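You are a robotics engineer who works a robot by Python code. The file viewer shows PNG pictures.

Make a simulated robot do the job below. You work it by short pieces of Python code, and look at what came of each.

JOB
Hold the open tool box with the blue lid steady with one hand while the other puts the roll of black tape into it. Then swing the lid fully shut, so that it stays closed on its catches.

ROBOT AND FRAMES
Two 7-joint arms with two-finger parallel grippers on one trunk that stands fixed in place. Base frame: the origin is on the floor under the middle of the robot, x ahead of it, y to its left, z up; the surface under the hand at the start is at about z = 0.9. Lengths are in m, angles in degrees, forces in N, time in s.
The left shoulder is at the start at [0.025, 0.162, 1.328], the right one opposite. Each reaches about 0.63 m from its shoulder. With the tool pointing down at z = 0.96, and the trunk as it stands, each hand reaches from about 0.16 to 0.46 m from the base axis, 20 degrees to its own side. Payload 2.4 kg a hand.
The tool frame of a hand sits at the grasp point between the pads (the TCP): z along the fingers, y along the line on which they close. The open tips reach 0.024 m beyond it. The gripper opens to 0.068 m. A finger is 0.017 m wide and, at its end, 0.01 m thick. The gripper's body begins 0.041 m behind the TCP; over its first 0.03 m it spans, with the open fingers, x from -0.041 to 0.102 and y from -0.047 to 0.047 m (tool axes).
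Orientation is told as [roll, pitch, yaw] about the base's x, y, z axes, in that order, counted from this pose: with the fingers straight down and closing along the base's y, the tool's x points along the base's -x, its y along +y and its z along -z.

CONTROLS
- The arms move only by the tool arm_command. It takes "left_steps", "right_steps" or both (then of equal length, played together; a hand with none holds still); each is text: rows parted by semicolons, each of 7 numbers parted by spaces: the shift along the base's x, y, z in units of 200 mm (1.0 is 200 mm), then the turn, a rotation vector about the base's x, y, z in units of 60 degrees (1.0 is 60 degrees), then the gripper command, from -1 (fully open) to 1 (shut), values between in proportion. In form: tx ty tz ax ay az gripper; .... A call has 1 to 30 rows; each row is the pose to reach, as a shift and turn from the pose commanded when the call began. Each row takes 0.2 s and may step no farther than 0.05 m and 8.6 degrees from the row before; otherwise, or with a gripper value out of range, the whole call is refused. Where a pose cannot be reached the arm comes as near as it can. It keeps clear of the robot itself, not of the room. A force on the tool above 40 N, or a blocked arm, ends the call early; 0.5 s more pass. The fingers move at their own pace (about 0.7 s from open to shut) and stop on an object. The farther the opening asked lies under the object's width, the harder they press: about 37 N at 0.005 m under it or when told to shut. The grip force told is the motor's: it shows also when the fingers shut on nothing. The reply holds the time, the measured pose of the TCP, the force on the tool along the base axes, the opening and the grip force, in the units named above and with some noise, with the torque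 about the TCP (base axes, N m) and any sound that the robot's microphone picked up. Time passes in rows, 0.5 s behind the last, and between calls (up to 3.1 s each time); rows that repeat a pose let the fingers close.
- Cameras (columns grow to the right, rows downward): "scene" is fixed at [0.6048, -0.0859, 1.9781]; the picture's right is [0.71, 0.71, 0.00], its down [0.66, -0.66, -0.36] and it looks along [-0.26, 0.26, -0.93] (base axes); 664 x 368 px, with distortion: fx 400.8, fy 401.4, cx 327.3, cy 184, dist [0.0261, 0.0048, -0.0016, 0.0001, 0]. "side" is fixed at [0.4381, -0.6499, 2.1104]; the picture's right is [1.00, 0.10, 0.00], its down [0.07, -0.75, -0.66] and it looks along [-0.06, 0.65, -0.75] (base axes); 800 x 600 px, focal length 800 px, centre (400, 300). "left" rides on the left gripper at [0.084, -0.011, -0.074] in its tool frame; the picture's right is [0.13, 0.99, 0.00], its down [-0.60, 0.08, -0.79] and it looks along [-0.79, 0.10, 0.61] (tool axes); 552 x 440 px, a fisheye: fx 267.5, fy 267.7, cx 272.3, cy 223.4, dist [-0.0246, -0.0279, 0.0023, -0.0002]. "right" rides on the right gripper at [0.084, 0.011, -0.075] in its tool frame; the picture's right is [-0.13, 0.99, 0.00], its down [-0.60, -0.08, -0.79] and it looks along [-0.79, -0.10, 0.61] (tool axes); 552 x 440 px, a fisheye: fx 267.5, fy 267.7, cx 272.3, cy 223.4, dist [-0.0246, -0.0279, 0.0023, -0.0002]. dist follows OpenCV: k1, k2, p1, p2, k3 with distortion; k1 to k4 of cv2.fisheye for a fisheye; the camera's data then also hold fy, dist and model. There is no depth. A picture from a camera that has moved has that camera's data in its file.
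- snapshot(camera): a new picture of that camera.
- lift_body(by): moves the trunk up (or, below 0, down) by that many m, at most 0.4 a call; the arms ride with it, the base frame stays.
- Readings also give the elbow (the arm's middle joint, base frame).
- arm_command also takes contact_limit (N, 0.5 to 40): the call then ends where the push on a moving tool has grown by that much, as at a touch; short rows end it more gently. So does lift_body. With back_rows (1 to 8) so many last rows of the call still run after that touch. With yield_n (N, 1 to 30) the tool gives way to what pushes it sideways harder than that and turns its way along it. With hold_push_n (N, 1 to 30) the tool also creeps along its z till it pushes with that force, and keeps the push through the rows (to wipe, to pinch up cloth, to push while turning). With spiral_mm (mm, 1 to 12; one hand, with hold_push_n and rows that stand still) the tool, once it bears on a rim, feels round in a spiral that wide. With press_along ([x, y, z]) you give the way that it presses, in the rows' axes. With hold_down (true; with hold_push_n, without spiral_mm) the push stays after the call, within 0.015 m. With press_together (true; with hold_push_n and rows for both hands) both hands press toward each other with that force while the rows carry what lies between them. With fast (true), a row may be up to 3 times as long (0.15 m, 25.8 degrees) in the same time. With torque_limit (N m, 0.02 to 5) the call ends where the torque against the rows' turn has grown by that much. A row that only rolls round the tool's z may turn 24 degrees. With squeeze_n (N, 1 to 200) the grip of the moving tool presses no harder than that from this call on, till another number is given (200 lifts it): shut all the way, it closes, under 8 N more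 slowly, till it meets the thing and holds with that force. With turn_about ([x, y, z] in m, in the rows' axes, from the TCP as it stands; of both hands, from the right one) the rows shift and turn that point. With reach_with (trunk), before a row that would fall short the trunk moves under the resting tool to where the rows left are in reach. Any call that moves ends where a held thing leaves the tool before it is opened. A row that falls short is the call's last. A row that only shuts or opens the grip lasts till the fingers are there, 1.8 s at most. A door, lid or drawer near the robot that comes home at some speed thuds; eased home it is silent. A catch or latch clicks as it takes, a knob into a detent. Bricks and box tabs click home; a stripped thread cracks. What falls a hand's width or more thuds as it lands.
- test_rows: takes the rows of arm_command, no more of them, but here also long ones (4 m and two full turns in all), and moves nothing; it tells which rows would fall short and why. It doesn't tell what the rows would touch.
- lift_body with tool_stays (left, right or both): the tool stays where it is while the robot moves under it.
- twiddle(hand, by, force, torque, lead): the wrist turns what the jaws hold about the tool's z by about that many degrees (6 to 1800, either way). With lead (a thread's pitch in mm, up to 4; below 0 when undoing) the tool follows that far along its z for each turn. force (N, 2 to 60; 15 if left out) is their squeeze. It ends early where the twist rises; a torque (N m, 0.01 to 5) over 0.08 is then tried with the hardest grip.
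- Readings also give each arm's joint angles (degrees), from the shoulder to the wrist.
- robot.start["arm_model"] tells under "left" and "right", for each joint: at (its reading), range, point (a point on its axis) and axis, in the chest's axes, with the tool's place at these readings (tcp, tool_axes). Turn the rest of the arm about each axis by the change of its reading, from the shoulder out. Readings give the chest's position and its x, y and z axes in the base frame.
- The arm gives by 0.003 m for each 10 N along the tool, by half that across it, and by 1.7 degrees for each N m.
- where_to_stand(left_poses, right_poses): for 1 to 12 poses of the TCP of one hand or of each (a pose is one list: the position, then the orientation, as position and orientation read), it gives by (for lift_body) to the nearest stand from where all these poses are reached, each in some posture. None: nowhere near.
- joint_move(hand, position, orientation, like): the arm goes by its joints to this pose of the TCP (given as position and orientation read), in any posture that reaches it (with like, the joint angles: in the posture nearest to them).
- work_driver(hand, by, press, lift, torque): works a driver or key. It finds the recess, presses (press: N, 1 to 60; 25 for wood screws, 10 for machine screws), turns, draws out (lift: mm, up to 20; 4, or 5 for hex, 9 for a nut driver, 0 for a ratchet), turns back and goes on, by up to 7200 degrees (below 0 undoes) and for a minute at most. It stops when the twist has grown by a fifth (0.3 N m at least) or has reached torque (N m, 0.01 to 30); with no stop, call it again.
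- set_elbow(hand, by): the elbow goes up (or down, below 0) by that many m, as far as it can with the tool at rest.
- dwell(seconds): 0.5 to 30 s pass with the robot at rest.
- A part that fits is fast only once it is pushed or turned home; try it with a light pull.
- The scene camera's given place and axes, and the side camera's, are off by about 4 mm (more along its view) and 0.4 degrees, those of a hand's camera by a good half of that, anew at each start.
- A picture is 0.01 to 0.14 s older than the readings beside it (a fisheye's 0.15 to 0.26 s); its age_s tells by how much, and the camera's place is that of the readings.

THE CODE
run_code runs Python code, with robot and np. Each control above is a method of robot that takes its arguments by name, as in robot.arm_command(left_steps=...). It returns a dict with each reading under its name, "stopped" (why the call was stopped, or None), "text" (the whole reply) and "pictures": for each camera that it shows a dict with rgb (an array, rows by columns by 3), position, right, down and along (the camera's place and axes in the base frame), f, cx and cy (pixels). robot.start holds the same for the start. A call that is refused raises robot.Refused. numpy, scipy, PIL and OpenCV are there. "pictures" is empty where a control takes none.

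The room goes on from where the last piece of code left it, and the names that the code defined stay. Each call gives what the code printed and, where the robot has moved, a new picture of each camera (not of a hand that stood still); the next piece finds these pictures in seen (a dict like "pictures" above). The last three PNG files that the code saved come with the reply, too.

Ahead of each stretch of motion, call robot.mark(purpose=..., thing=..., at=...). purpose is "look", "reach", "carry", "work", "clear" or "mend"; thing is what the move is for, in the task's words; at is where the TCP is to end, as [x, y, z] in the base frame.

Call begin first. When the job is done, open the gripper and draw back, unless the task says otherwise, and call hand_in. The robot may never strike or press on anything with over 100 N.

Request:
begin()

```text
The code runs in /workdir/runs/start0.
time_s: 0.0
left_position: [0.2499, 0.2663, 1.4033]
left_orientation: [0.1, 0.0, 0.1]
left_force: [0.3, 1.1, 0.1]
left_ft_torque: [-0.03, -0.03, -0.02]
left_opening: 0.0678
left_grasp_force: 0.0
left_joint angles: [-2.3, 127.9, 34.2, 97.5, -46.3, 107.9, -152.1]
left_elbow: [0.0547, 0.3401, 1.4862]
right_position: [0.3276, 0.0233, 1.4459]
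right_orientation: [0.1, -0.1, 0.0]
right_force: [0.6, 0.4, 0.0]
right_ft_torque: [0.01, 0.0, 0.0]
right_opening: 0.0678
right_grasp_force: 0.0
right_joint angles: [141.1, -6.3, -107.3, 38.6, -40.8, 114.9, -131.6]
right_elbow: [0.1836, -0.111, 1.5043]
trunk travel left (down, up): [-0.54, 0.309]
chest position: [0.0091, 0.0033, 1.3281]
chest axes: [[0.9997, 0.0003, -0.0241], [-0.0004, 1.0, -0.0021], [0.0241, 0.0021, 0.9997]]
at 0 s; pictures: scene, right, left, side
```

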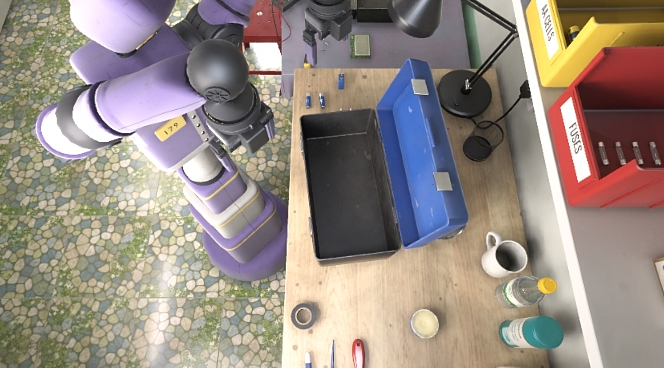

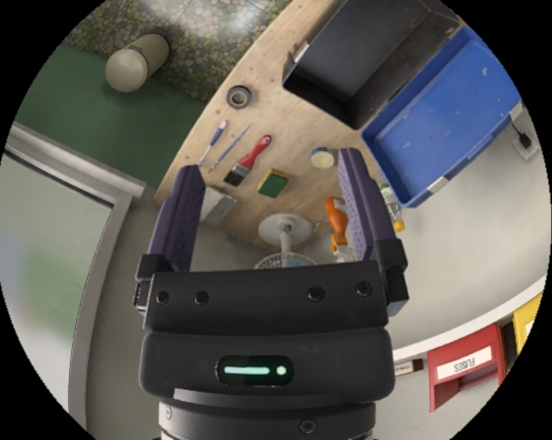

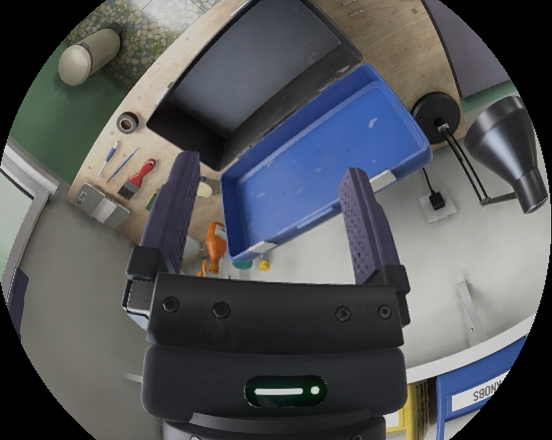

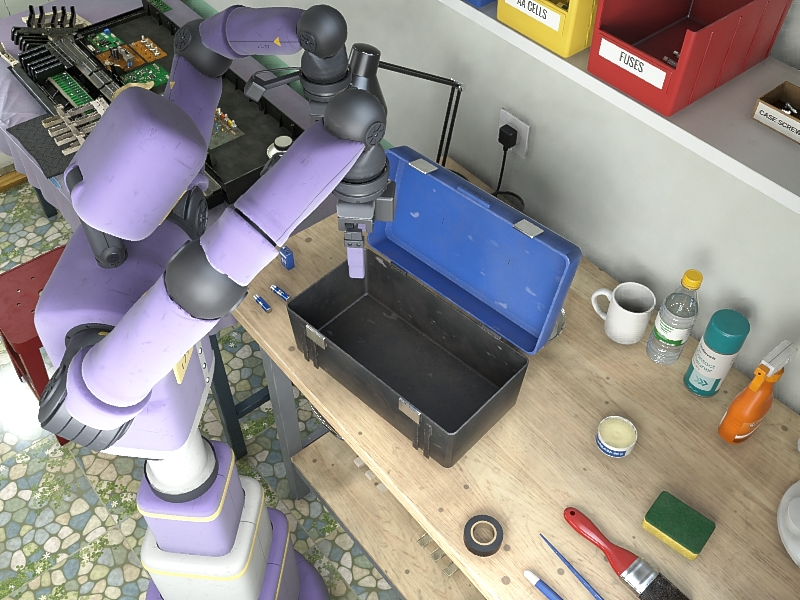

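```python
import numpy as np, cv2, os
from PIL import Image
print(robot.start.keys())
P=robot.start['pictures']
for k,v in P.items():
    print(k,{a:(b if a!='rgb' else b.shape) for a,b in v.items()})
print(robot.start['arm_model'])
def crop(pic,box,s,name):
    im=Image.fromarray(pic['rgb']).crop(box)
    im=im.resize((int(im.width*s),int(im.height*s)),Image.BICUBIC); im.save(name)
crop(P['side'],(270,130,600,480),3,'a.png')
crop(P['scene'],(270,40,510,340),4,'b.png')
print(os.getcwd())
```

```text
dict_keys(['stopped', 'text', 'time_s', 'left_position', 'left_orientation', 'left_force', 'left_ft_torque', 'left_opening', 'left_grasp_force', 'left_joint angles', 'left_elbow', 'right_position', 'right_orientation', 'right_force', 'right_ft_torque', 'right_opening', 'right_grasp_force', 'right_joint angles', 'right_elbow', 'trunk travel left (down, up)', 'chest position', 'chest axes', 'pictures', 'arm_model'])
scene {'position': array([ 0.6048, -0.0859,  1.9781]), 'right': array([0.7052, 0.709 , 0.    ]), 'down': array([ 0.6604, -0.6569, -0.3637]), 'along': array([-0.2579,  0.2565, -0.9315]), 'f': 400.8, 'cx': 327.3, 'cy': 184.0, 'fy': 401.4, 'dist': array([ 0.0261,  0.0048, -0.0016,  0.0001,  0.    ]), 'model': 'radial', 'age_s': 0.082, 'rgb': (368, 664, 3)}
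right {'position': array([0.2439, 0.0348, 1.5221]), 'right': array([ 1.298e-01,  9.915e-01, -5.000e-04]), 'down': array([ 0.6036, -0.0786,  0.7933]), 'along': array([ 0.7866, -0.1033, -0.6087]), 'f': 267.5, 'cx': 272.3, 'cy': 223.4, 'fy': 267.7, 'dist': array([-0.0246, -0.0279,  0.0023, -0.0002]), 'model': 'fisheye', 'age_s': 0.201, 'rgb': (440, 552, 3)}
left {'position': array([0.1668, 0.2567, 1.4769]), 'right': array([-0.1304,  0.9915, -0.0011]), 'down': array([0.6046, 0.0803, 0.7925]), 'along': array([ 0.7858,  0.1026, -0.6099]), 'f': 267.5, 'cx': 272.3, 'cy': 223.4, 'fy': 267.7, 'dist': array([-0.0246, -0.0279,  0.0023, -0.0002]), 'model': 'fisheye', 'age_s': 0.238, 'rgb': (440, 552, 3)}
side {'position': array([ 0.4381, -0.6499,  2.1104]), 'right': array([0.9952, 0.0977, 0.    ]), 'down': array([ 0.0737, -0.7501, -0.6572]), 'along': array([-0.0642,  0.654 , -0.7538]), 'f': 799.6, 'cx': 400.0, 'cy': 300.0, 'age_s': 0.067, 'rgb': (600, 800, 3)}
{'left': {'at': [-2.29, 127.92, 34.19, 97.46, -46.26, 107.92, -152.12], 'range': [[-66.0, 170.0], [-23.0, 147.0], [-147.0, 147.0], [2.0, 144.0], [-164.0, 164.0], [-115.0, 115.0], [-172.0, 172.0]], 'point': [[0.0154, 0.0984, 0.0005], [0.0154, 0.1595, 0.0006], [0.017, 0.216, 0.0448], [0.0428, 0.3388, 0.1587], [0.1051, 0.3266, 0.1993], [0.2301, 0.2598, 0.2486], [0.2316, 0.2599, 0.1936]], 'axis': [[0.0, -1.0, -0.0021], [0.9993, 0.0001, -0.0365], [-0.0224, -0.7876, -0.6157], [0.5377, 0.5097, -0.6716], [-0.8328, 0.4455, -0.3286], [0.4669, 0.8842, 0.0155], [-0.0268, -0.0033, 0.9996]], 'slides': [False, False, False, False, False, False, False], 'tcp': [0.2346, 0.2603, 0.0827], 'tool_axes': [[-0.9996, -0.0005, -0.0268], [-0.0006, 1.0, 0.0033], [0.0268, 0.0033, -0.9996]]}, 'right': {'at': [141.13, -6.27, -107.31, 38.59, -40.75, 114.88,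 -131.57], 'range': [[-66.0, 170.0], [-23.0, 147.0], [-147.0, 147.0], [2.0, 144.0], [-164.0, 164.0], [-115.0, 115.0], [-172.0, 172.0]], 'point': [[0.0154, -0.1038, 0.0], [0.0154, -0.165, -0.0001], [0.0599, -0.1573, 0.0556], [0.1683, -0.1144, 0.1787], [0.2167, -0.0842, 0.228], [0.3052, 0.0173, 0.2942], [0.3068, 0.0176, 0.2393]], 'axis': [[0.0, -1.0, -0.0021], [0.7808, 0.0013, -0.6248], [0.621, 0.1076, 0.7764], [-0.7657, 0.2946, 0.5717], [0.5897, 0.6764, 0.4413], [-0.7477, 0.6638, -0.0184], [0.0289, 0.0049, -0.9996]], 'slides': [False, False, False, False, False, False, False], 'tcp': [0.31, 0.0181, 0.1283], 'tool_axes': [[-0.9996, 0.0004, -0.0289], [0.0002, 1.0, 0.0049], [0.0289, 0.0049, -0.9996]]}}
/workdir/runs/start0
at 0 s; pictures: a.png, b.png
```

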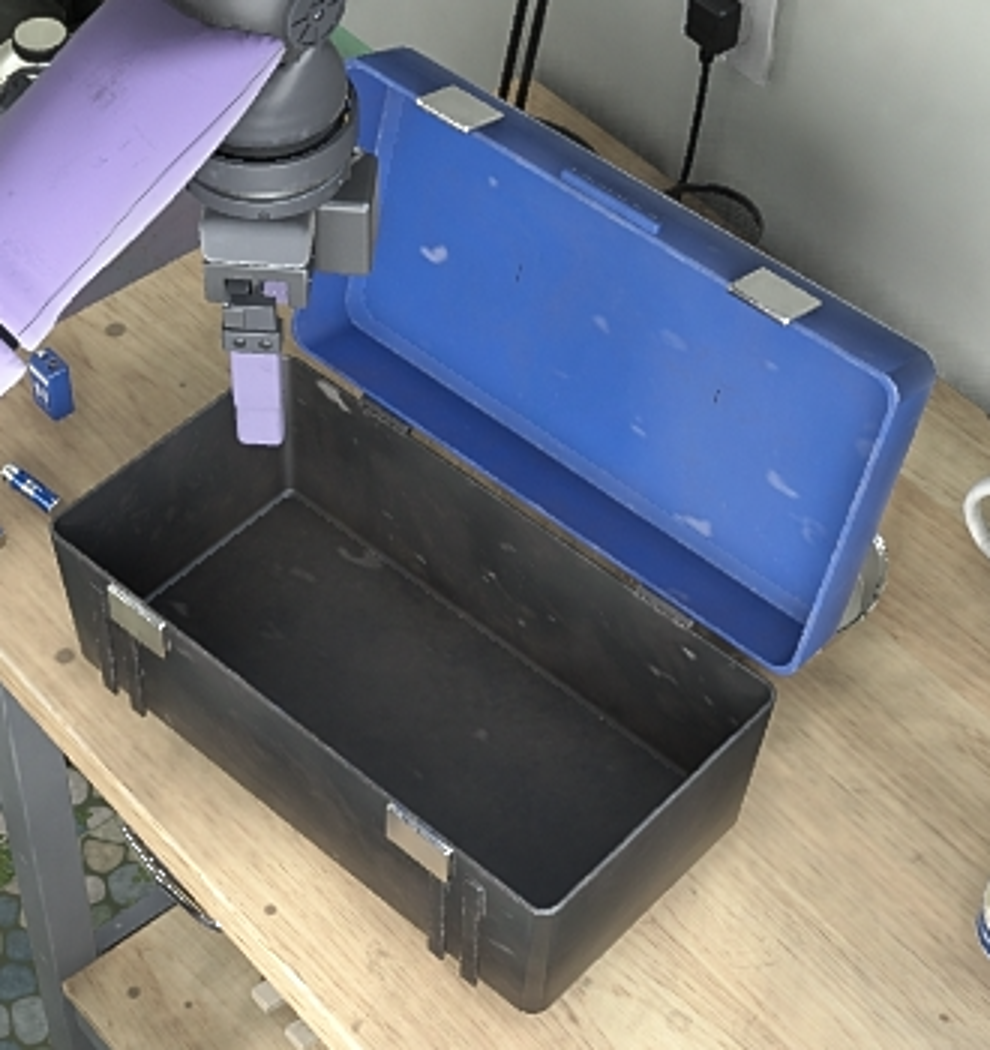

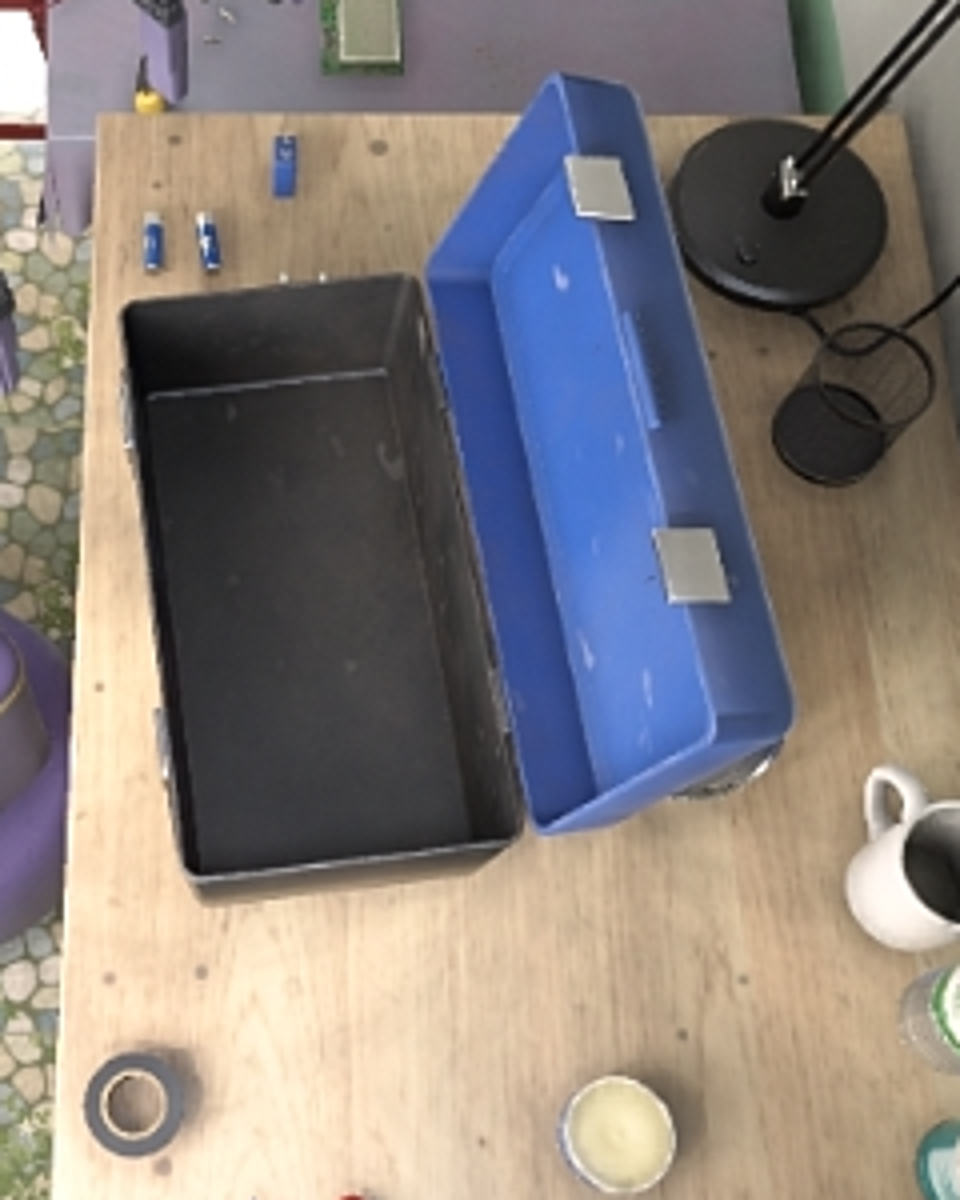

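```python
def ray(c,u,v):
    f=c['f'];fy=c.get('fy',f)
    K=np.array([[f,0,c['cx']],[0,fy,c['cy']],[0,0,1.]])
    p=np.array([[[u,v]]],float)
    m=c.get('model')
    if m=='fisheye': x,y=cv2.fisheye.undistortPoints(p,K,np.array(c['dist'],float))[0,0]
    elif m=='radial': x,y=cv2.undistortPoints(p,K,np.array(c['dist'],float))[0,0]
    else: x,y=(u-c['cx'])/f,(v-c['cy'])/fy
    d=x*np.array(c['right'])+y*np.array(c['down'])+np.array(c['along'])
    return np.array(c['position'],float),d/np.linalg.norm(d)
def proj(c,X):
    X=np.atleast_2d(np.array(X,float))
    R=np.array([c['right'],c['down'],c['along']]);Y=(X-c['position'])@R.T
    f=c['f'];fy=c.get('fy',f)
    K=np.array([[f,0,c['cx']],[0,fy,c['cy']],[0,0,1.]])
    m=c.get('model')
    if m=='fisheye':
        r=np.hypot(Y[:,0],Y[:,1]);th=np.arctan2(r,Y[:,2]);k=c['dist']
        td=th*(1+k[0]*th**2+k[1]*th**4+k[2]*th**6+k[3]*th**8)
        return np.c_[c['cx']+f*td*Y[:,0]/r,c['cy']+fy*td*Y[:,1]/r]
    d=np.array(c['dist'],float) if m=='radial' else np.zeros(5)
    return cv2.projectPoints(Y,np.zeros(3),np.zeros(3),K,d)[0][:,0]
def tri(*obs):
    A=np.zeros((3,3));b=np.zeros(3);rs=[]
    for c,u,v in obs:
        o,d=ray(c,u,v);M=np.eye(3)-np.outer(d,d);A+=M;b+=M@o;rs.append((o,M))
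    X=np.linalg.solve(A,b)
    return X.round(4),[round(float(np.linalg.norm(M@(X-o))),4) for o,M in rs]
def onz(c,u,v,z):
    o,d=ray(c,u,v);return o+d*(z-o[2])/d[2]
sc,sd=P['scene'],P['side']
A=lambda x,y:(sd,270+(x+.5)/3-.5,130+(y+.5)/3-.5)
B=lambda x,y:(sc,270+(x+.5)/4-.5,40+(y+.5)/4-.5)
pts={'rim FL':((52,522),(123,305)),'rim FR':((540,915),(193,882)),'rim BR':((778,688),(523,838)),'rim BL':((290,355),(416,273)),
'floor BL':((290,491),(386,372)),
'lid hinge R':((787,674),(538,834)),'lid front R':((895,380),(717,738)),'lid top R':((936,362),(794,722)),'lid front L':((350,63),(556,73)),
'catchR a':((731,288),(653,530)),'catchR b':((785,323),(670,602)),'catchR c':((822,301),(729,601)),'catchR d':((768,267),(712,528)),
'catchL a':((416,101),(565,156)),'catchL b':((466,131),(577,216)),'catchL c':((504,115),(634,219)),'catchL d':((453,86),(620,158)),
'tab a':((562,177),(621,313)),'tab b':((657,233),(653,427)),
'dot':((270,909),(99,687))}
for k,(a,b) in pts.items(): print(k,*tri(A(*a),B(*b)))
print('tape',tri((sd,483,532),B(133,1104)))
print('dot2',tri((sd,506,580),B(163,1167)))
crop(sd,(440,490,540,590),8,'a.png')
crop(sc,(280,290,330,345),14,'b.png')
crop(P['left'],(100,0,460,290),3,'c.png')
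```

```text
rim FL [0.144  0.2676 1.019 ] [0.0009, 0.0009]
rim FR [0.4556 0.0272 1.0104] [0.005, 0.005]
rim BR [0.5799 0.1859 1.0174] [0.0033, 0.0033]
rim BL [0.2657 0.4347 1.0069] [0.0003, 0.0003]
floor BL [0.2662 0.4176 0.8912] [0.0021, 0.0021]
lid hinge R [0.5846 0.1929 1.0219] [0.0035, 0.0035]
lid front R [0.6167 0.2317 1.2239] [0.005, 0.005]
lid top R [0.642  0.2765 1.1957] [0.0022, 0.0022]
lid front L [0.302  0.4834 1.2081] [0.0003, 0.0003]
catchR a [0.5286 0.2929 1.2244] [0.001, 0.001]
catchR b [0.5583 0.2699 1.2229] [0.0023, 0.0023]
catchR c [0.5787 0.2934 1.2185] [0.0023, 0.0023]
catchR d [0.5488 0.3181 1.2182] [0.0008, 0.0008]
catchL a [0.3467 0.436  1.2203] [0.0009, 0.0009]
catchL b [0.3778 0.4095 1.2225] [0.0011, 0.0011]
catchL c [0.3983 0.437  1.2129] [0.0015, 0.0015]
catchL d [0.3661 0.4641 1.2102] [0.001, 0.001]
tab a [0.4338 0.3833 1.216 ] [0.0005, 0.0005]
tab b [0.4891 0.3444 1.2133] [0.0014, 0.0014]
dot [0.2958 0.0888 0.8937] [0.002, 0.002]
tape (array([ 0.517 , -0.0869,  0.9177]), [0.0026, 0.0026])
dot2 (array([ 0.5589, -0.1034,  0.7847]), [0.0055, 0.0055])
at 0 s; pictures: a.png, b.png, c.png
```

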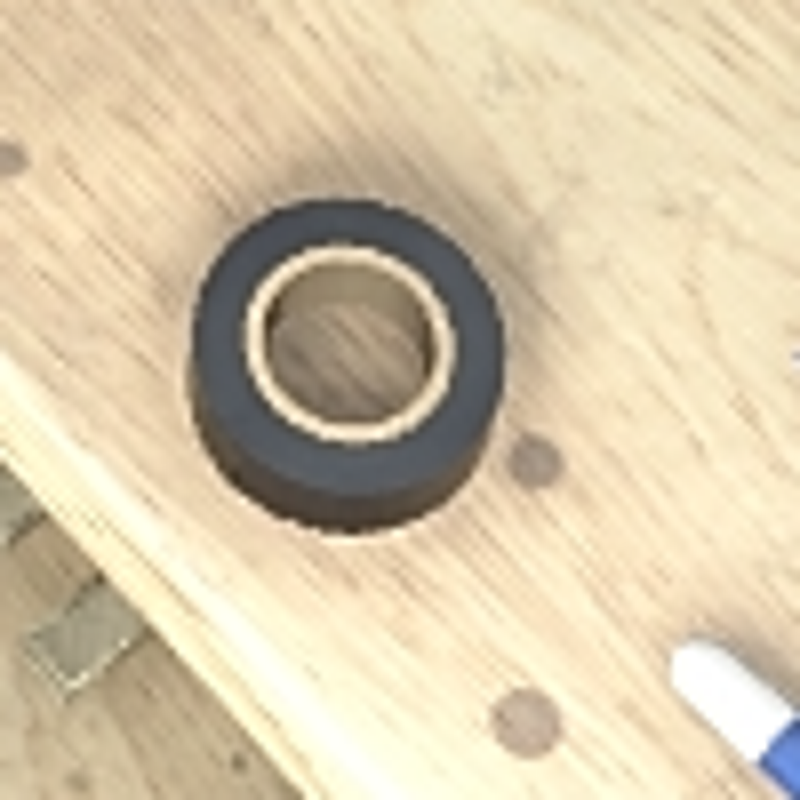

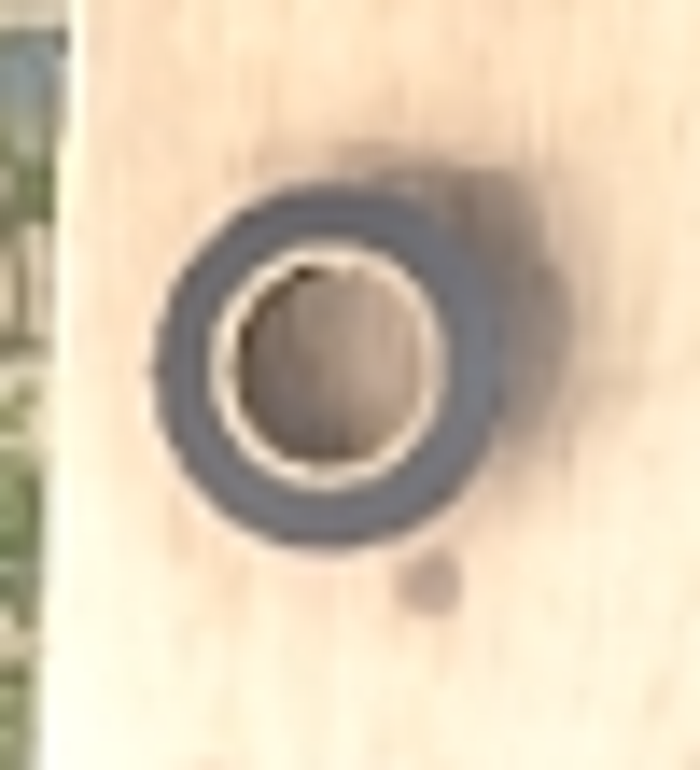

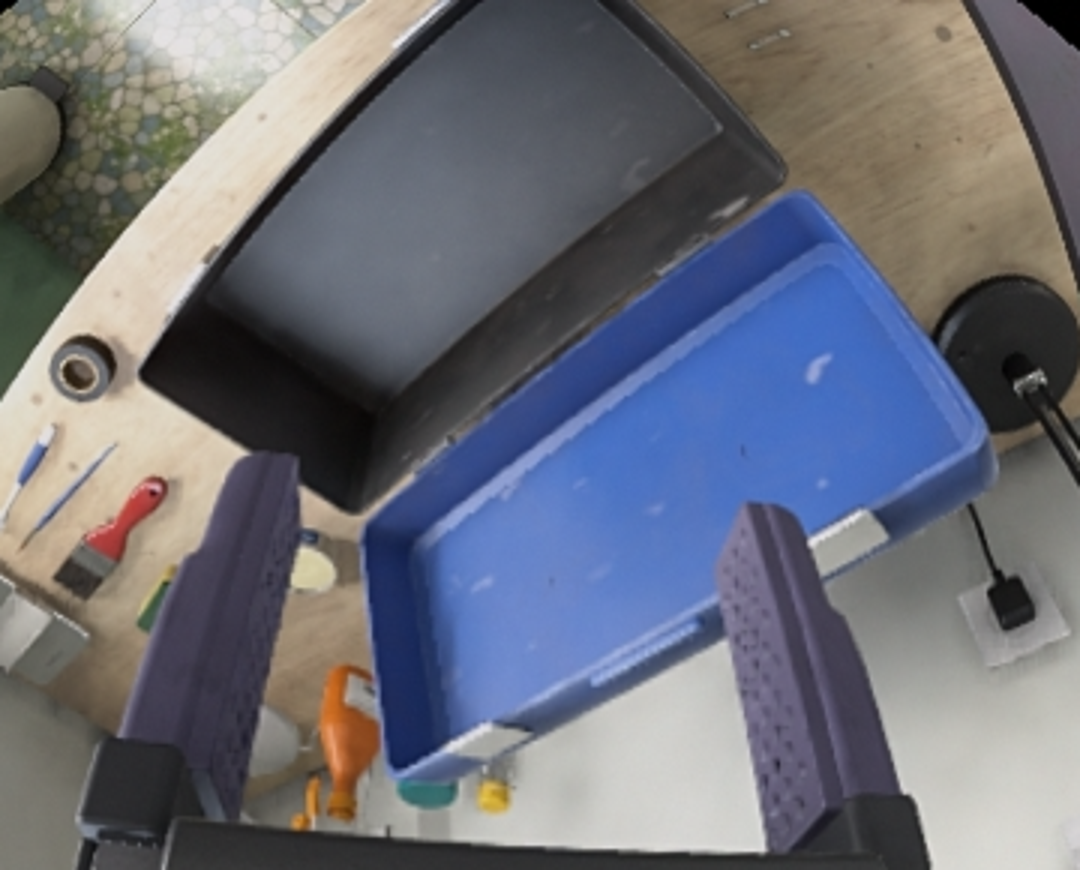

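```python
from scipy.spatial.transform import Rotation as Rot
from scipy.optimize import least_squares
AM=robot.start['arm_model']
R0=np.diag([-1.,1,-1])
def o2R(o): return Rot.from_euler('xyz',o,degrees=True).as_matrix()@R0
def R2o(R): return Rot.from_matrix(R@R0.T).as_euler('xyz',degrees=True)
def fk(h,q,chest):
    m=AM[h];R=np.eye(3);t=np.zeros(3);pts=[]
    for i in range(7):
        a=np.array(m['axis'][i]);a=a/np.linalg.norm(a);p=np.array(m['point'][i])
        pts.append(R@p+t)
        Ri=cv2.Rodrigues(a*np.radians(q[i]-m['at'][i]))[0]
        t=R@(p-Ri@p)+t;R=R@Ri
    cp,cR=chest
    T=np.array(m['tool_axes']).T
    return cp+cR@(R@np.array(m['tcp'])+t),cR@R@T,np.array([cp+cR@p for p in pts])
def chest_of(r): return np.array(r['chest position']),np.array(r['chest axes']).T
ch0=chest_of(robot.start)
for h in('left','right'):
    p,R,pt=fk(h,robot.start[h+'_joint angles'],ch0);print(p,R2o(R));print(pt.round(3))
    q=list(robot.start[h+'_joint angles']);q[3]=2
    p,R,pt=fk(h,q,ch0);print('max',np.linalg.norm(pt[5]-pt[1]),np.linalg.norm(pt[3]-pt[1]),np.linalg.norm(pt[5]-pt[3]),np.linalg.norm(p-pt[5]))
for pit in(0,-10,-20,-30,-40):
    r=robot.where_to_stand(right_poses=[[0.50,-0.10,0.925,0,pit,0]]);print('tape',pit,r['text'])
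    r=robot.where_to_stand(right_poses=[[0.40,0.18,0.93,0,pit,40]]);print('box',pit,r['text'])
```

```text
[0.24556657 0.26386107 1.40443515] [ 0.09405786 -0.16785286  0.05070376]
[[0.024 0.102 1.328]
 [0.024 0.163 1.328]
 [0.027 0.219 1.372]
 [0.056 0.342 1.485]
 [0.119 0.33  1.524]
 [0.245 0.264 1.57 ]
 [0.245 0.264 1.515]]
max 0.4607460214836489 0.2406109642003361 0.22227004567031297 0.16596115665116584
[0.32211461 0.02181396 1.44861337] [ 0.09134059 -0.26166163  0.04266809]
[[ 0.025 -0.1    1.328]
 [ 0.025 -0.162  1.328]
 [ 0.07  -0.154  1.383]
 [ 0.182 -0.111  1.503]
 [ 0.231 -0.08   1.551]
 [ 0.321  0.022  1.615]
 [ 0.322  0.022  1.56 ]]
max 0.4608329212385584 0.24063751697913624 0.2223192988166401 0.1659699069713703
tape 0 by: None
box 0 by: None
tape -10 by: -0.3
box -10 by: None
tape -20 by: -0.3
box -20 by: -0.3
tape -30 by: -0.3
box -30 by: -0.3
tape -40 by: -0.2
box -40 by: -0.3
at 0 s; pictures: scene, side
```

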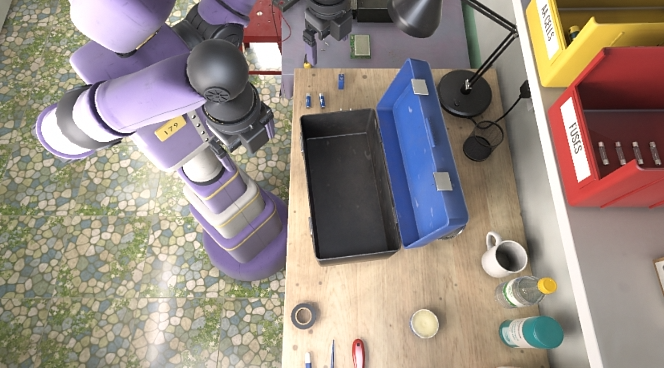

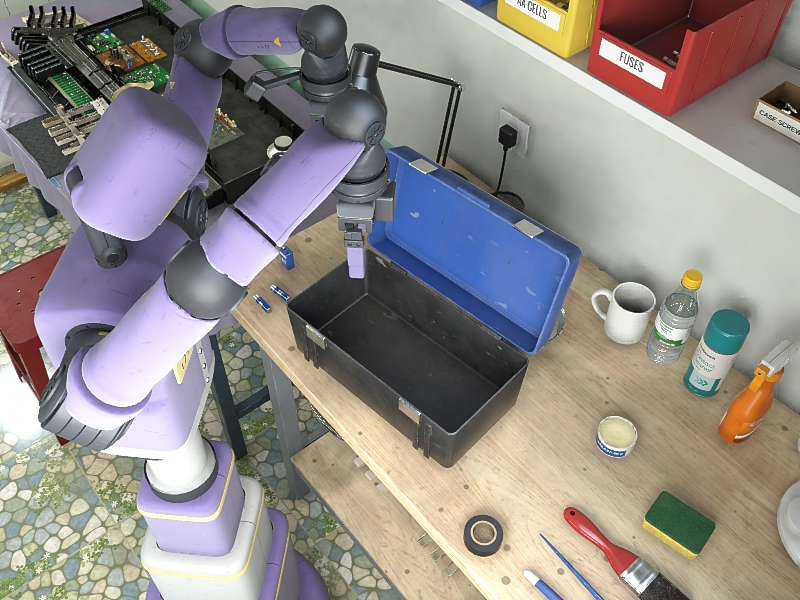

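```python
import time
t=time.time()
# reach of the wrist ahead of the right shoulder, by wrist height
for zw in(1.33,1.2,1.1,1.0,0.9,0.8):
    out=[]
    for x in(0.42,0.44,0.46,0.47,0.48,0.50,0.52,0.55):
        R=o2R([0,-20,0]);p=np.array([x,-0.162,zw])+0.166*R[:,2]
        r=robot.where_to_stand(right_poses=[list(map(float,p))+[0,-20,0]]);out.append((x,r['by']))
    print(zw,out,round(time.time()-t))
crop(P['right'],(200,0,530,230),3.5,'c.png')
crop(sd,(370,135,590,260),5,'a.png')
crop(sd,(280,280,470,475),5.5,'b.png')
```

```text
1.33 [(0.42, 0.0), (0.44, 0.0), (0.46, 0.0), (0.47, None), (0.48, None), (0.5, None), (0.52, None), (0.55, None)] 1
1.2 [(0.42, -0.2), (0.44, -0.2), (0.46, -0.2), (0.47, -0.2), (0.48, None), (0.5, None), (0.52, None), (0.55, None)] 1
1.1 [(0.42, -0.3), (0.44, -0.3), (0.46, -0.3), (0.47, -0.3), (0.48, -0.3), (0.5, None), (0.52, None), (0.55, None)] 1
1.0 [(0.42, -0.3), (0.44, -0.4), (0.46, -0.4), (0.47, -0.4), (0.48, -0.4), (0.5, -0.4), (0.52, None), (0.55, None)] 2
0.9 [(0.42, -0.4), (0.44, -0.4), (0.46, -0.5), (0.47, -0.5), (0.48, -0.5), (0.5, -0.5), (0.52, -0.5), (0.55, None)] 2
0.8 [(0.42, -0.4), (0.44, -0.5), (0.46, -0.5), (0.47, -0.5), (0.48, -0.5), (0.5, -0.5), (0.52, -0.5), (0.55, None)] 2
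at 0 s; pictures: scene, side, c.png, a.png, b.png
```

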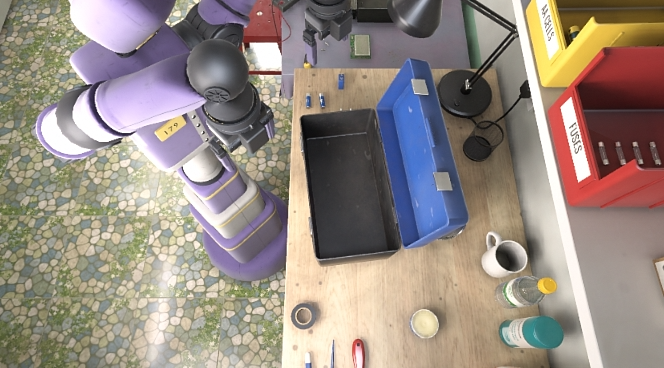

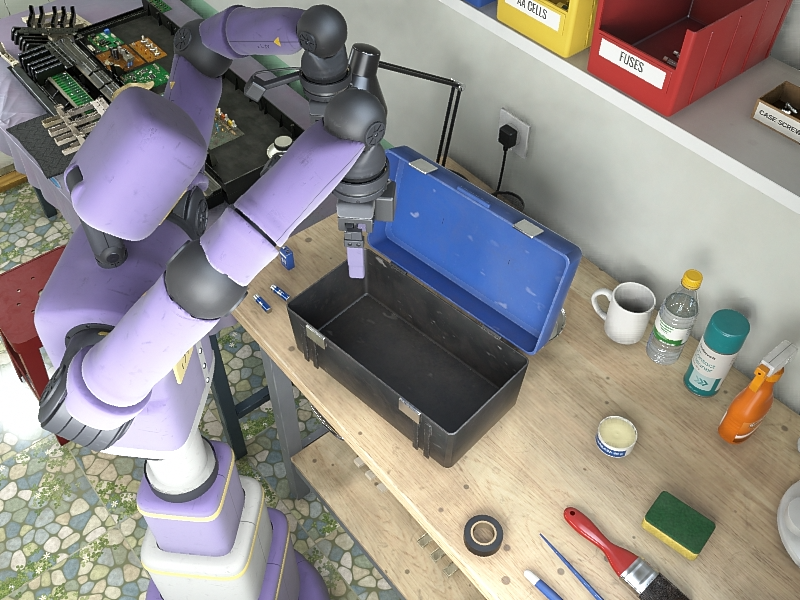

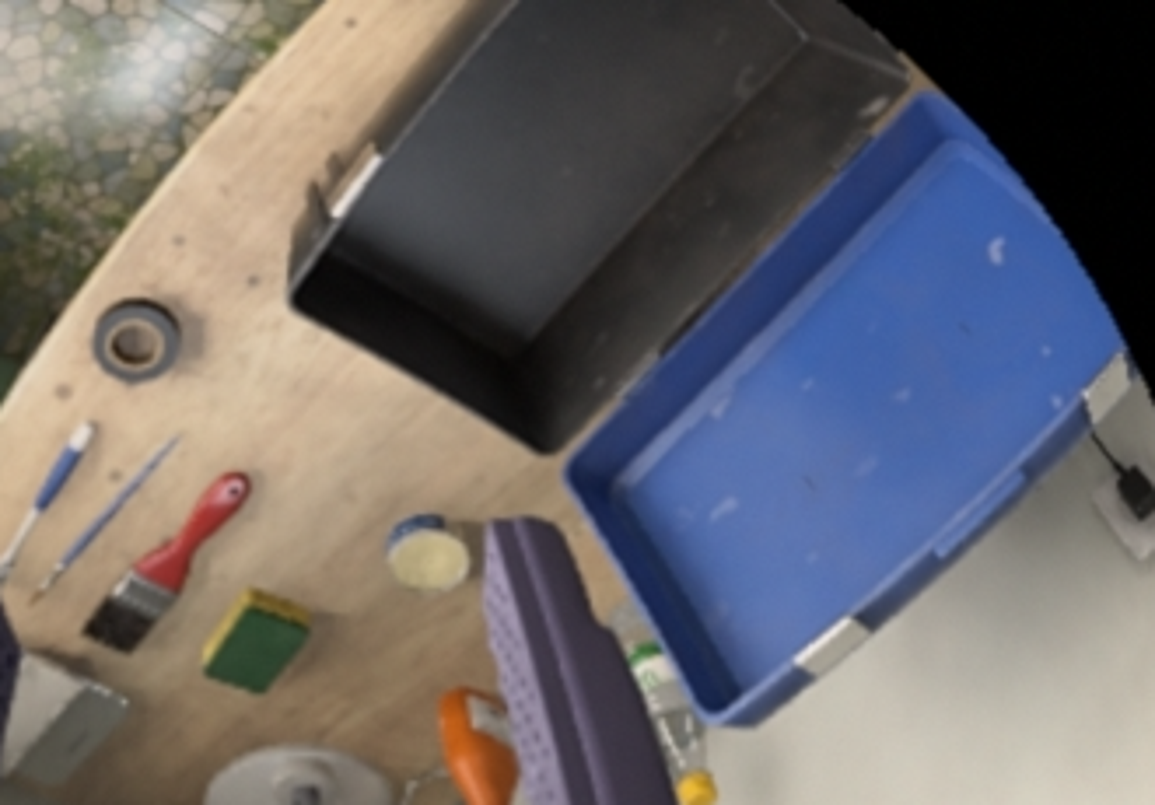

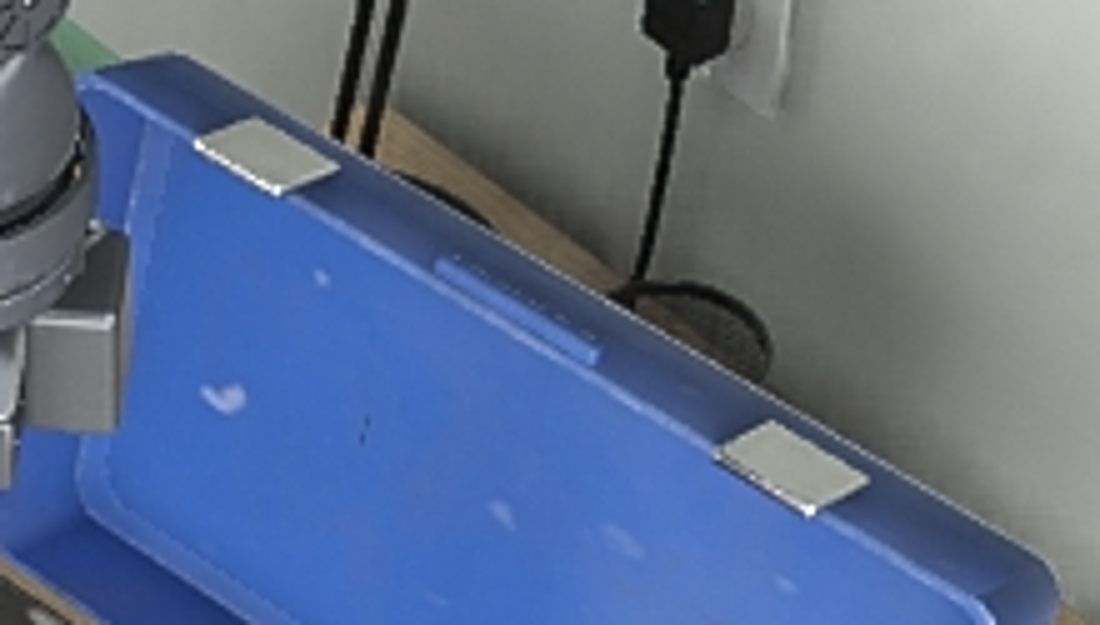

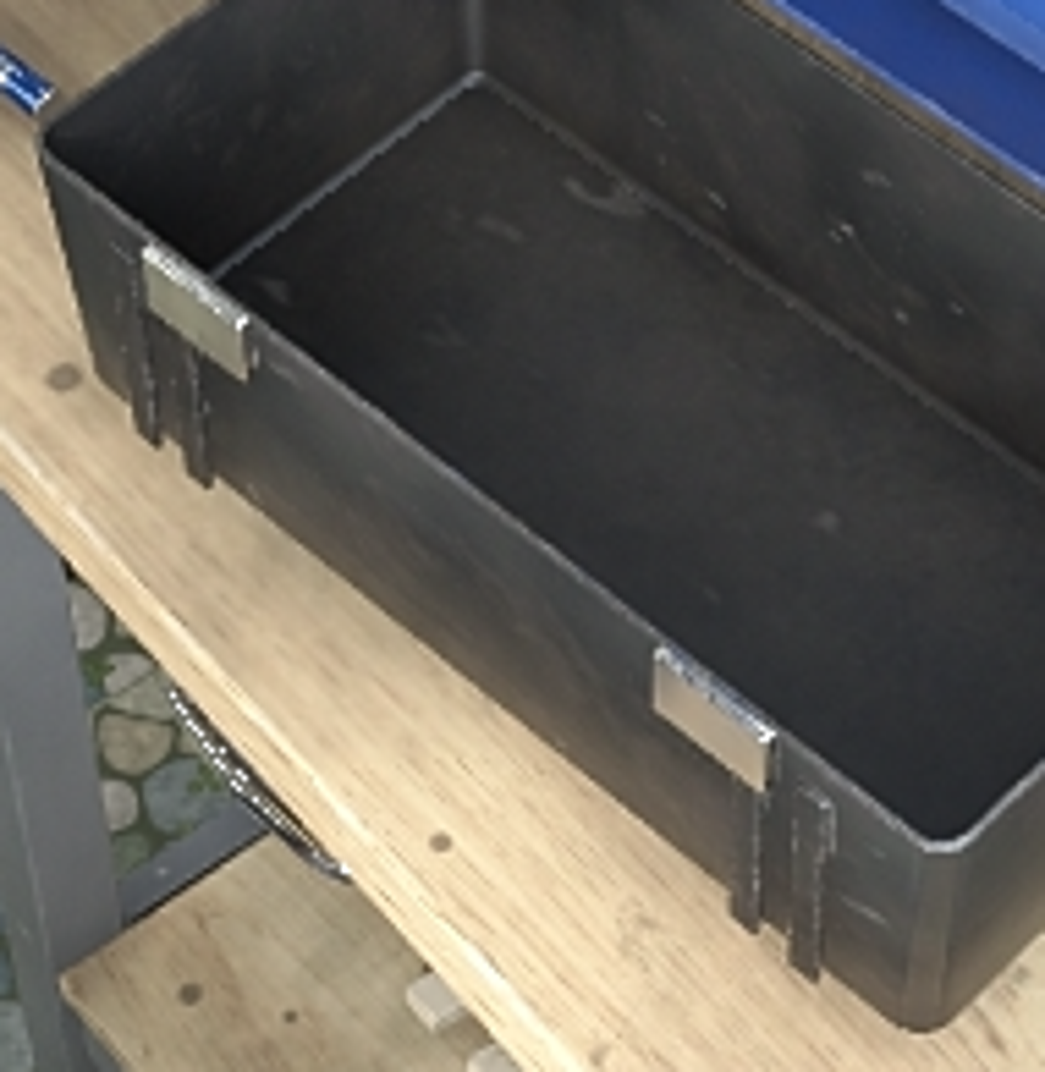

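```python
def mk(n,x0,y0,s): return lambda x,y:(n,x0+(x+.5)/s-.5,y0+(y+.5)/s-.5)
A=mk('side',270,130,3);B=mk('scene',270,40,4);L=mk('left',100,0,3);Rr=mk('right',200,0,3.5)
A2=mk('side',370,135,5);A3=mk('side',280,280,5.5);A4=mk('side',440,490,8);B4=mk('scene',280,290,14)
OB={'tape':[A4(350,343),B4(329,366),L(79,372),Rr(134,343)],
't1':[A4(526,722),Rr(64,391),L(38,399)],'t2':[A4(536,460),B4(429,583)],
't3':[A3(441,842),B(99,687),Rr(350,22),L(262,117)],'t4':[B(109,978),A4(5,158),Rr(179,240),L(117,293)],'t5':[B(201,972),Rr(253,280)],
't6':[B(378,148),L(943,32),A(115,329)],
'floorBL':[A3(476,76),B(386,372),L(719,129),Rr(805,38)],
's1':[A2(225,398),B(559,277),L(817,369),Rr(996,250)],'s2':[A2(321,277),L(822,484),Rr(1046,351)],
'd1':[A2(365,430),B(598,347),L(743,450),Rr(964,329)],'d2':[A(717,395),B(650,578),L(551,581),Rr(810,485)],
's3':[A(782,484),B(648,686),L(482,584),Rr(723,509)],
'cRa':[A2(718,456),B(653,530),L(491,722),Rr(849,617)],'cRb':[A2(809,513),B(670,602),L(441,750),Rr(795,660)],
'cRc':[A2(869,480),B(729,601)],'cRd':[A2(773,421),B(712,528),L(531,733),Rr(871,633)],
'cLa':[A2(195,144),B(565,156),L(866,509)],'cLb':[A2(278,193),B(577,216),Rr(1085,393)],'cLd':[A2(255,118),B(620,158),L(889,538)],
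'taba':[A2(438,262),B(623,313),L(699,624),Rr(1025,478)],'tabb':[A2(598,352),B(657,427),L(592,683),Rr(937,555)],
'FR':[A3(936,848),B(193,882),L(139,376),Rr(291,303)],'BR':[A(776,690),B(521,838),L(358,513),Rr(548,454)],
'BL':[A(290,357),B(414,274),L(787,174),Rr(908,70)],'FL':[A3(42,140),B(124,306)],
'lidHR':[A(787,674),B(538,834),L(363,524),Rr(565,470)],'lidHL':[A(293,330),B(427,270),L(803,190),Rr(928,88)],
'lidFR':[A(895,382),B(715,738),L(390,776),Rr(712,722)],'lidFL':[A(352,64),B(556,74),L(987,437)],
'kRa':[A3(659,652),Rr(372,152)],'kRb':[A3(768,737),Rr(331,212)],
}
names=list(OB);cams=['scene','side','left','right']
def adj(c,d):
    c=dict(c);Rm=Rot.from_rotvec(d[3:]).as_matrix()
    c['position']=np.array(c['position'])+d[:3]
    for k in('right','down','along'):c[k]=Rm@np.array(c[k])
    return c
X0=np.array([tri(*[(P[n],u,v) for n,u,v in OB[k]])[0] for k in names])
def res(x):
    D=x[:24].reshape(4,6);X=x[25:].reshape(-1,3);C={n:adj(P[n],D[i]) for i,n in enumerate(cams)};r=[]
    for i,k in enumerate(names):
        w=1/1.5 if k in('FR','BR','BL','FL') or k.startswith('lid') or k[0]=='k' else 1/0.5
        for n,u,v in OB[k]: r+=list((proj(C[n],X[i])[0]-[u,v])*w)
        if k[0]=='t' and k[1].isdigit(): r.append((X[i,2]-x[24])/0.0003)
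    for i in range(4):
        s=1 if i<2 else .6
        r+=list(D[i,:3]/(0.004*s))+list(D[i,3:]/np.radians(.4*s))
    return np.array(r)
S=least_squares(res,np.r_[np.zeros(24),.9,X0.ravel()],loss='soft_l1',x_scale=0.005)
D=S.x[:24].reshape(4,6);X=dict(zip(names,S.x[25:].reshape(-1,3)))
print('rms',np.sqrt(np.mean(S.fun**2)),'table',S.x[24]);print(D[:,:3].round(4),np.degrees(D[:,3:]).round(2))
C={n:adj(P[n],D[i]) for i,n in enumerate(cams)}
u=(X['cRb']-X['cLa'])+(X['BR']-X['BL'])+(X['FR']-X['FL'])+(X['lidHR']-X['lidHL']);u[2]=0;u/=np.linalg.norm(u);v=np.array([-u[1],u[0],0]);ez=np.array([0,0,1.])
O=(X['FR']+X['FL']+X['BR']+X['BL'])/4;O[2]=0
print(O,u,np.degrees(np.arctan2(u[1],u[0])))
Bx=np.c_[u,v,ez]
for k in names: print(k,X[k].round(4),((X[k]-O)@Bx).round(4))
```

```text
rms 0.45979248993076344 table 0.8980836578447212
[[-0.      0.0017 -0.004 ]
 [ 0.     -0.0009  0.002 ]
 [ 0.0006 -0.0005 -0.0018]
 [-0.0006  0.0002  0.0029]] [[ 0.03  0.11  0.06]
 [ 0.04 -0.09 -0.11]
 [-0.11 -0.06  0.07]
 [ 0.12 -0.03 -0.05]]
[0.36290288 0.22676062 0.        ] [ 0.79026896 -0.61276013  0.        ] -37.789346756664656
tape [ 0.5179 -0.085   0.9157] [ 0.3135 -0.1514  0.9157]
t1 [ 0.5557 -0.1502  0.8981] [ 0.3833 -0.1797  0.8981]
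t2 [ 0.5567 -0.0976  0.8981] [ 0.3519 -0.1376  0.8981]
t3 [0.298  0.0888 0.8981] [ 0.0332 -0.1488  0.8981]
t4 [ 0.4482 -0.0428  0.8981] [ 0.2325 -0.1607  0.8981]
t5 [0.4878 0.0029 0.8981] [ 0.2359 -0.1004  0.8981]
t6 [0.1244 0.5573 0.8981] [-0.391   0.1151  0.8981]
floorBL [0.2704 0.4094 0.9055] [-0.185   0.0876  0.9055]
s1 [0.361  0.4511 1.0918] [-0.139   0.1761  1.0918]
s2 [0.3954 0.4473 1.1572] [-0.1095  0.1942  1.1572]
d1 [0.4149 0.4183 1.1105] [-0.0763  0.1832  1.1105]
d2 [0.5352 0.3247 1.1134] [0.0761 0.1829 1.1134]
s3 [0.5752 0.284  1.0852] [0.1327 0.1753 1.0852]
cRa [0.5297 0.2888 1.2313] [0.0938 0.1512 1.2313]
cRb [0.5588 0.2639 1.2328] [0.132  0.1494 1.2328]
cRc [0.5792 0.2899 1.224 ] [0.1322 0.1824 1.224 ]
cRd [0.5485 0.3141 1.2243] [0.0931 0.1828 1.2243]
cLa [0.3506 0.4279 1.231 ] [-0.133   0.1515  1.231 ]
cLb [0.3809 0.4024 1.2322] [-0.0934  0.1498  1.2322]
cLd [0.37   0.4529 1.2237] [-0.1329  0.183   1.2237]
taba [0.4371 0.3774 1.2289] [-0.0337  0.1645  1.2289]
tabb [0.492  0.3372 1.2275] [0.0343 0.1664 1.2275]
FR [0.4569 0.0275 1.0191] [ 0.1964 -0.0999  1.0191]
BR [0.5793 0.1859 1.0171] [0.196  0.1003 1.0171]
BL [0.2683 0.4271 1.0144] [-0.1976  0.1004  1.0144]
FL [0.1472 0.2665 1.0208] [-0.1948 -0.1008  1.0208]
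lidHR [0.5847 0.1926 1.0255] [0.1963 0.1089 1.0255]
lidHL [0.2725 0.4331 1.0299] [-0.1979  0.1077  1.0299]
lidFR [0.6164 0.2337 1.2214] [0.196  0.1608 1.2214]
lidFL [0.3071 0.4768 1.2178] [-0.1973  0.1634  1.2178]
kRa [0.3675 0.0817 1.0255] [ 0.0925 -0.1118  1.0255]
kRb [0.4023 0.0568 1.0233] [ 0.1353 -0.1102  1.0233]
at 0 s; pictures: none, as the robot has not moved
```

```python
from PIL import ImageDraw
def W(a,b,z): return O+a*u+b*v+z*ez
def toB(p): return (np.array(p)-O)@Bx
HV,HZ=0.106,1.020
def lidp(a,r,n,th):
    t=np.radians(th);return W(a,HV-r*np.cos(t)+n*np.sin(t),HZ+r*np.sin(t)+n*np.cos(t))
def boxlines(th):
    Ls=[]
    for z in(0.898,1.019): Ls.append([W(a,b,z) for a,b in[(-.2,-.1035),(.2,-.1035),(.2,.1035),(-.2,.1035),(-.2,-.1035)]])
    for n in(0,0.053): Ls.append([lidp(a,r,n,th) for a,r in[(-.2,.003),(.2,.003),(.2,.21),(-.2,.21),(-.2,.003)]])
    return Ls
def over(c,rgb,Ls,box,s,name):
    im=Image.fromarray(rgb).crop(box);im=im.resize((int(im.width*s),int(im.height*s)),Image.BICUBIC);d=ImageDraw.Draw(im)
    for i,l in enumerate(Ls):
        pts=np.vstack([np.linspace(l[j],l[j+1],12) for j in range(len(l)-1)])
        q=(proj(c,pts)-box[:2]+.5)*s-.5
        d.line([tuple(a) for a in q],fill=['red','yellow','lime','magenta','cyan'][i%5],width=1)
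    im.save(name)
def circ(c,r): return [np.array(c)+r*np.array([np.cos(a),np.sin(a),0]) for a in np.linspace(0,2*np.pi,30)]
Ls=boxlines(105.5)+[circ(X['tape'],.031)]
over(C['side'],sd['rgb'],Ls,(270,20,600,560),2.4,'a.png')
over(C['scene'],sc['rgb'],Ls,(270,0,540,340),3.6,'b.png')
over(C['left'],P['left']['rgb'],Ls,(300,0,552,260),4,'c.png')
for a,b in[(A4(192,350),A4(507,350)),(B4(154,368),B4(507,366)),(B4(330,181),B4(328,549))]:
    print(np.linalg.norm(onz(C[a[0]],*a[1:],.917)-onz(C[b[0]],*b[1:],.917)))
for p in[B(97,115),B(53,1190),B(903,117)]: print('table',onz(C['scene'],*p[1:],.898).round(3))
for k,p in{'lampbase':B(782,207),'9V':B(285,170),'AA':B(153,240),'cup':B(828,435)}.items(): print(k,toB(onz(C['scene'],*p[1:],.91)).round(3))
```

```text
0.06229214886269246
0.06316475941633275
0.06239535591534639
table [-0.057  0.419  0.898]
table [ 0.518 -0.156  0.898]
table [0.404 0.876 0.898]
lampbase [-0.287  0.416  0.91 ]
9V [-0.37   0.037  0.91 ]
AA [-0.319 -0.073  0.91 ]
cup [-0.091  0.402  0.91 ]
at 0 s; pictures: a.png, b.png, c.png
```

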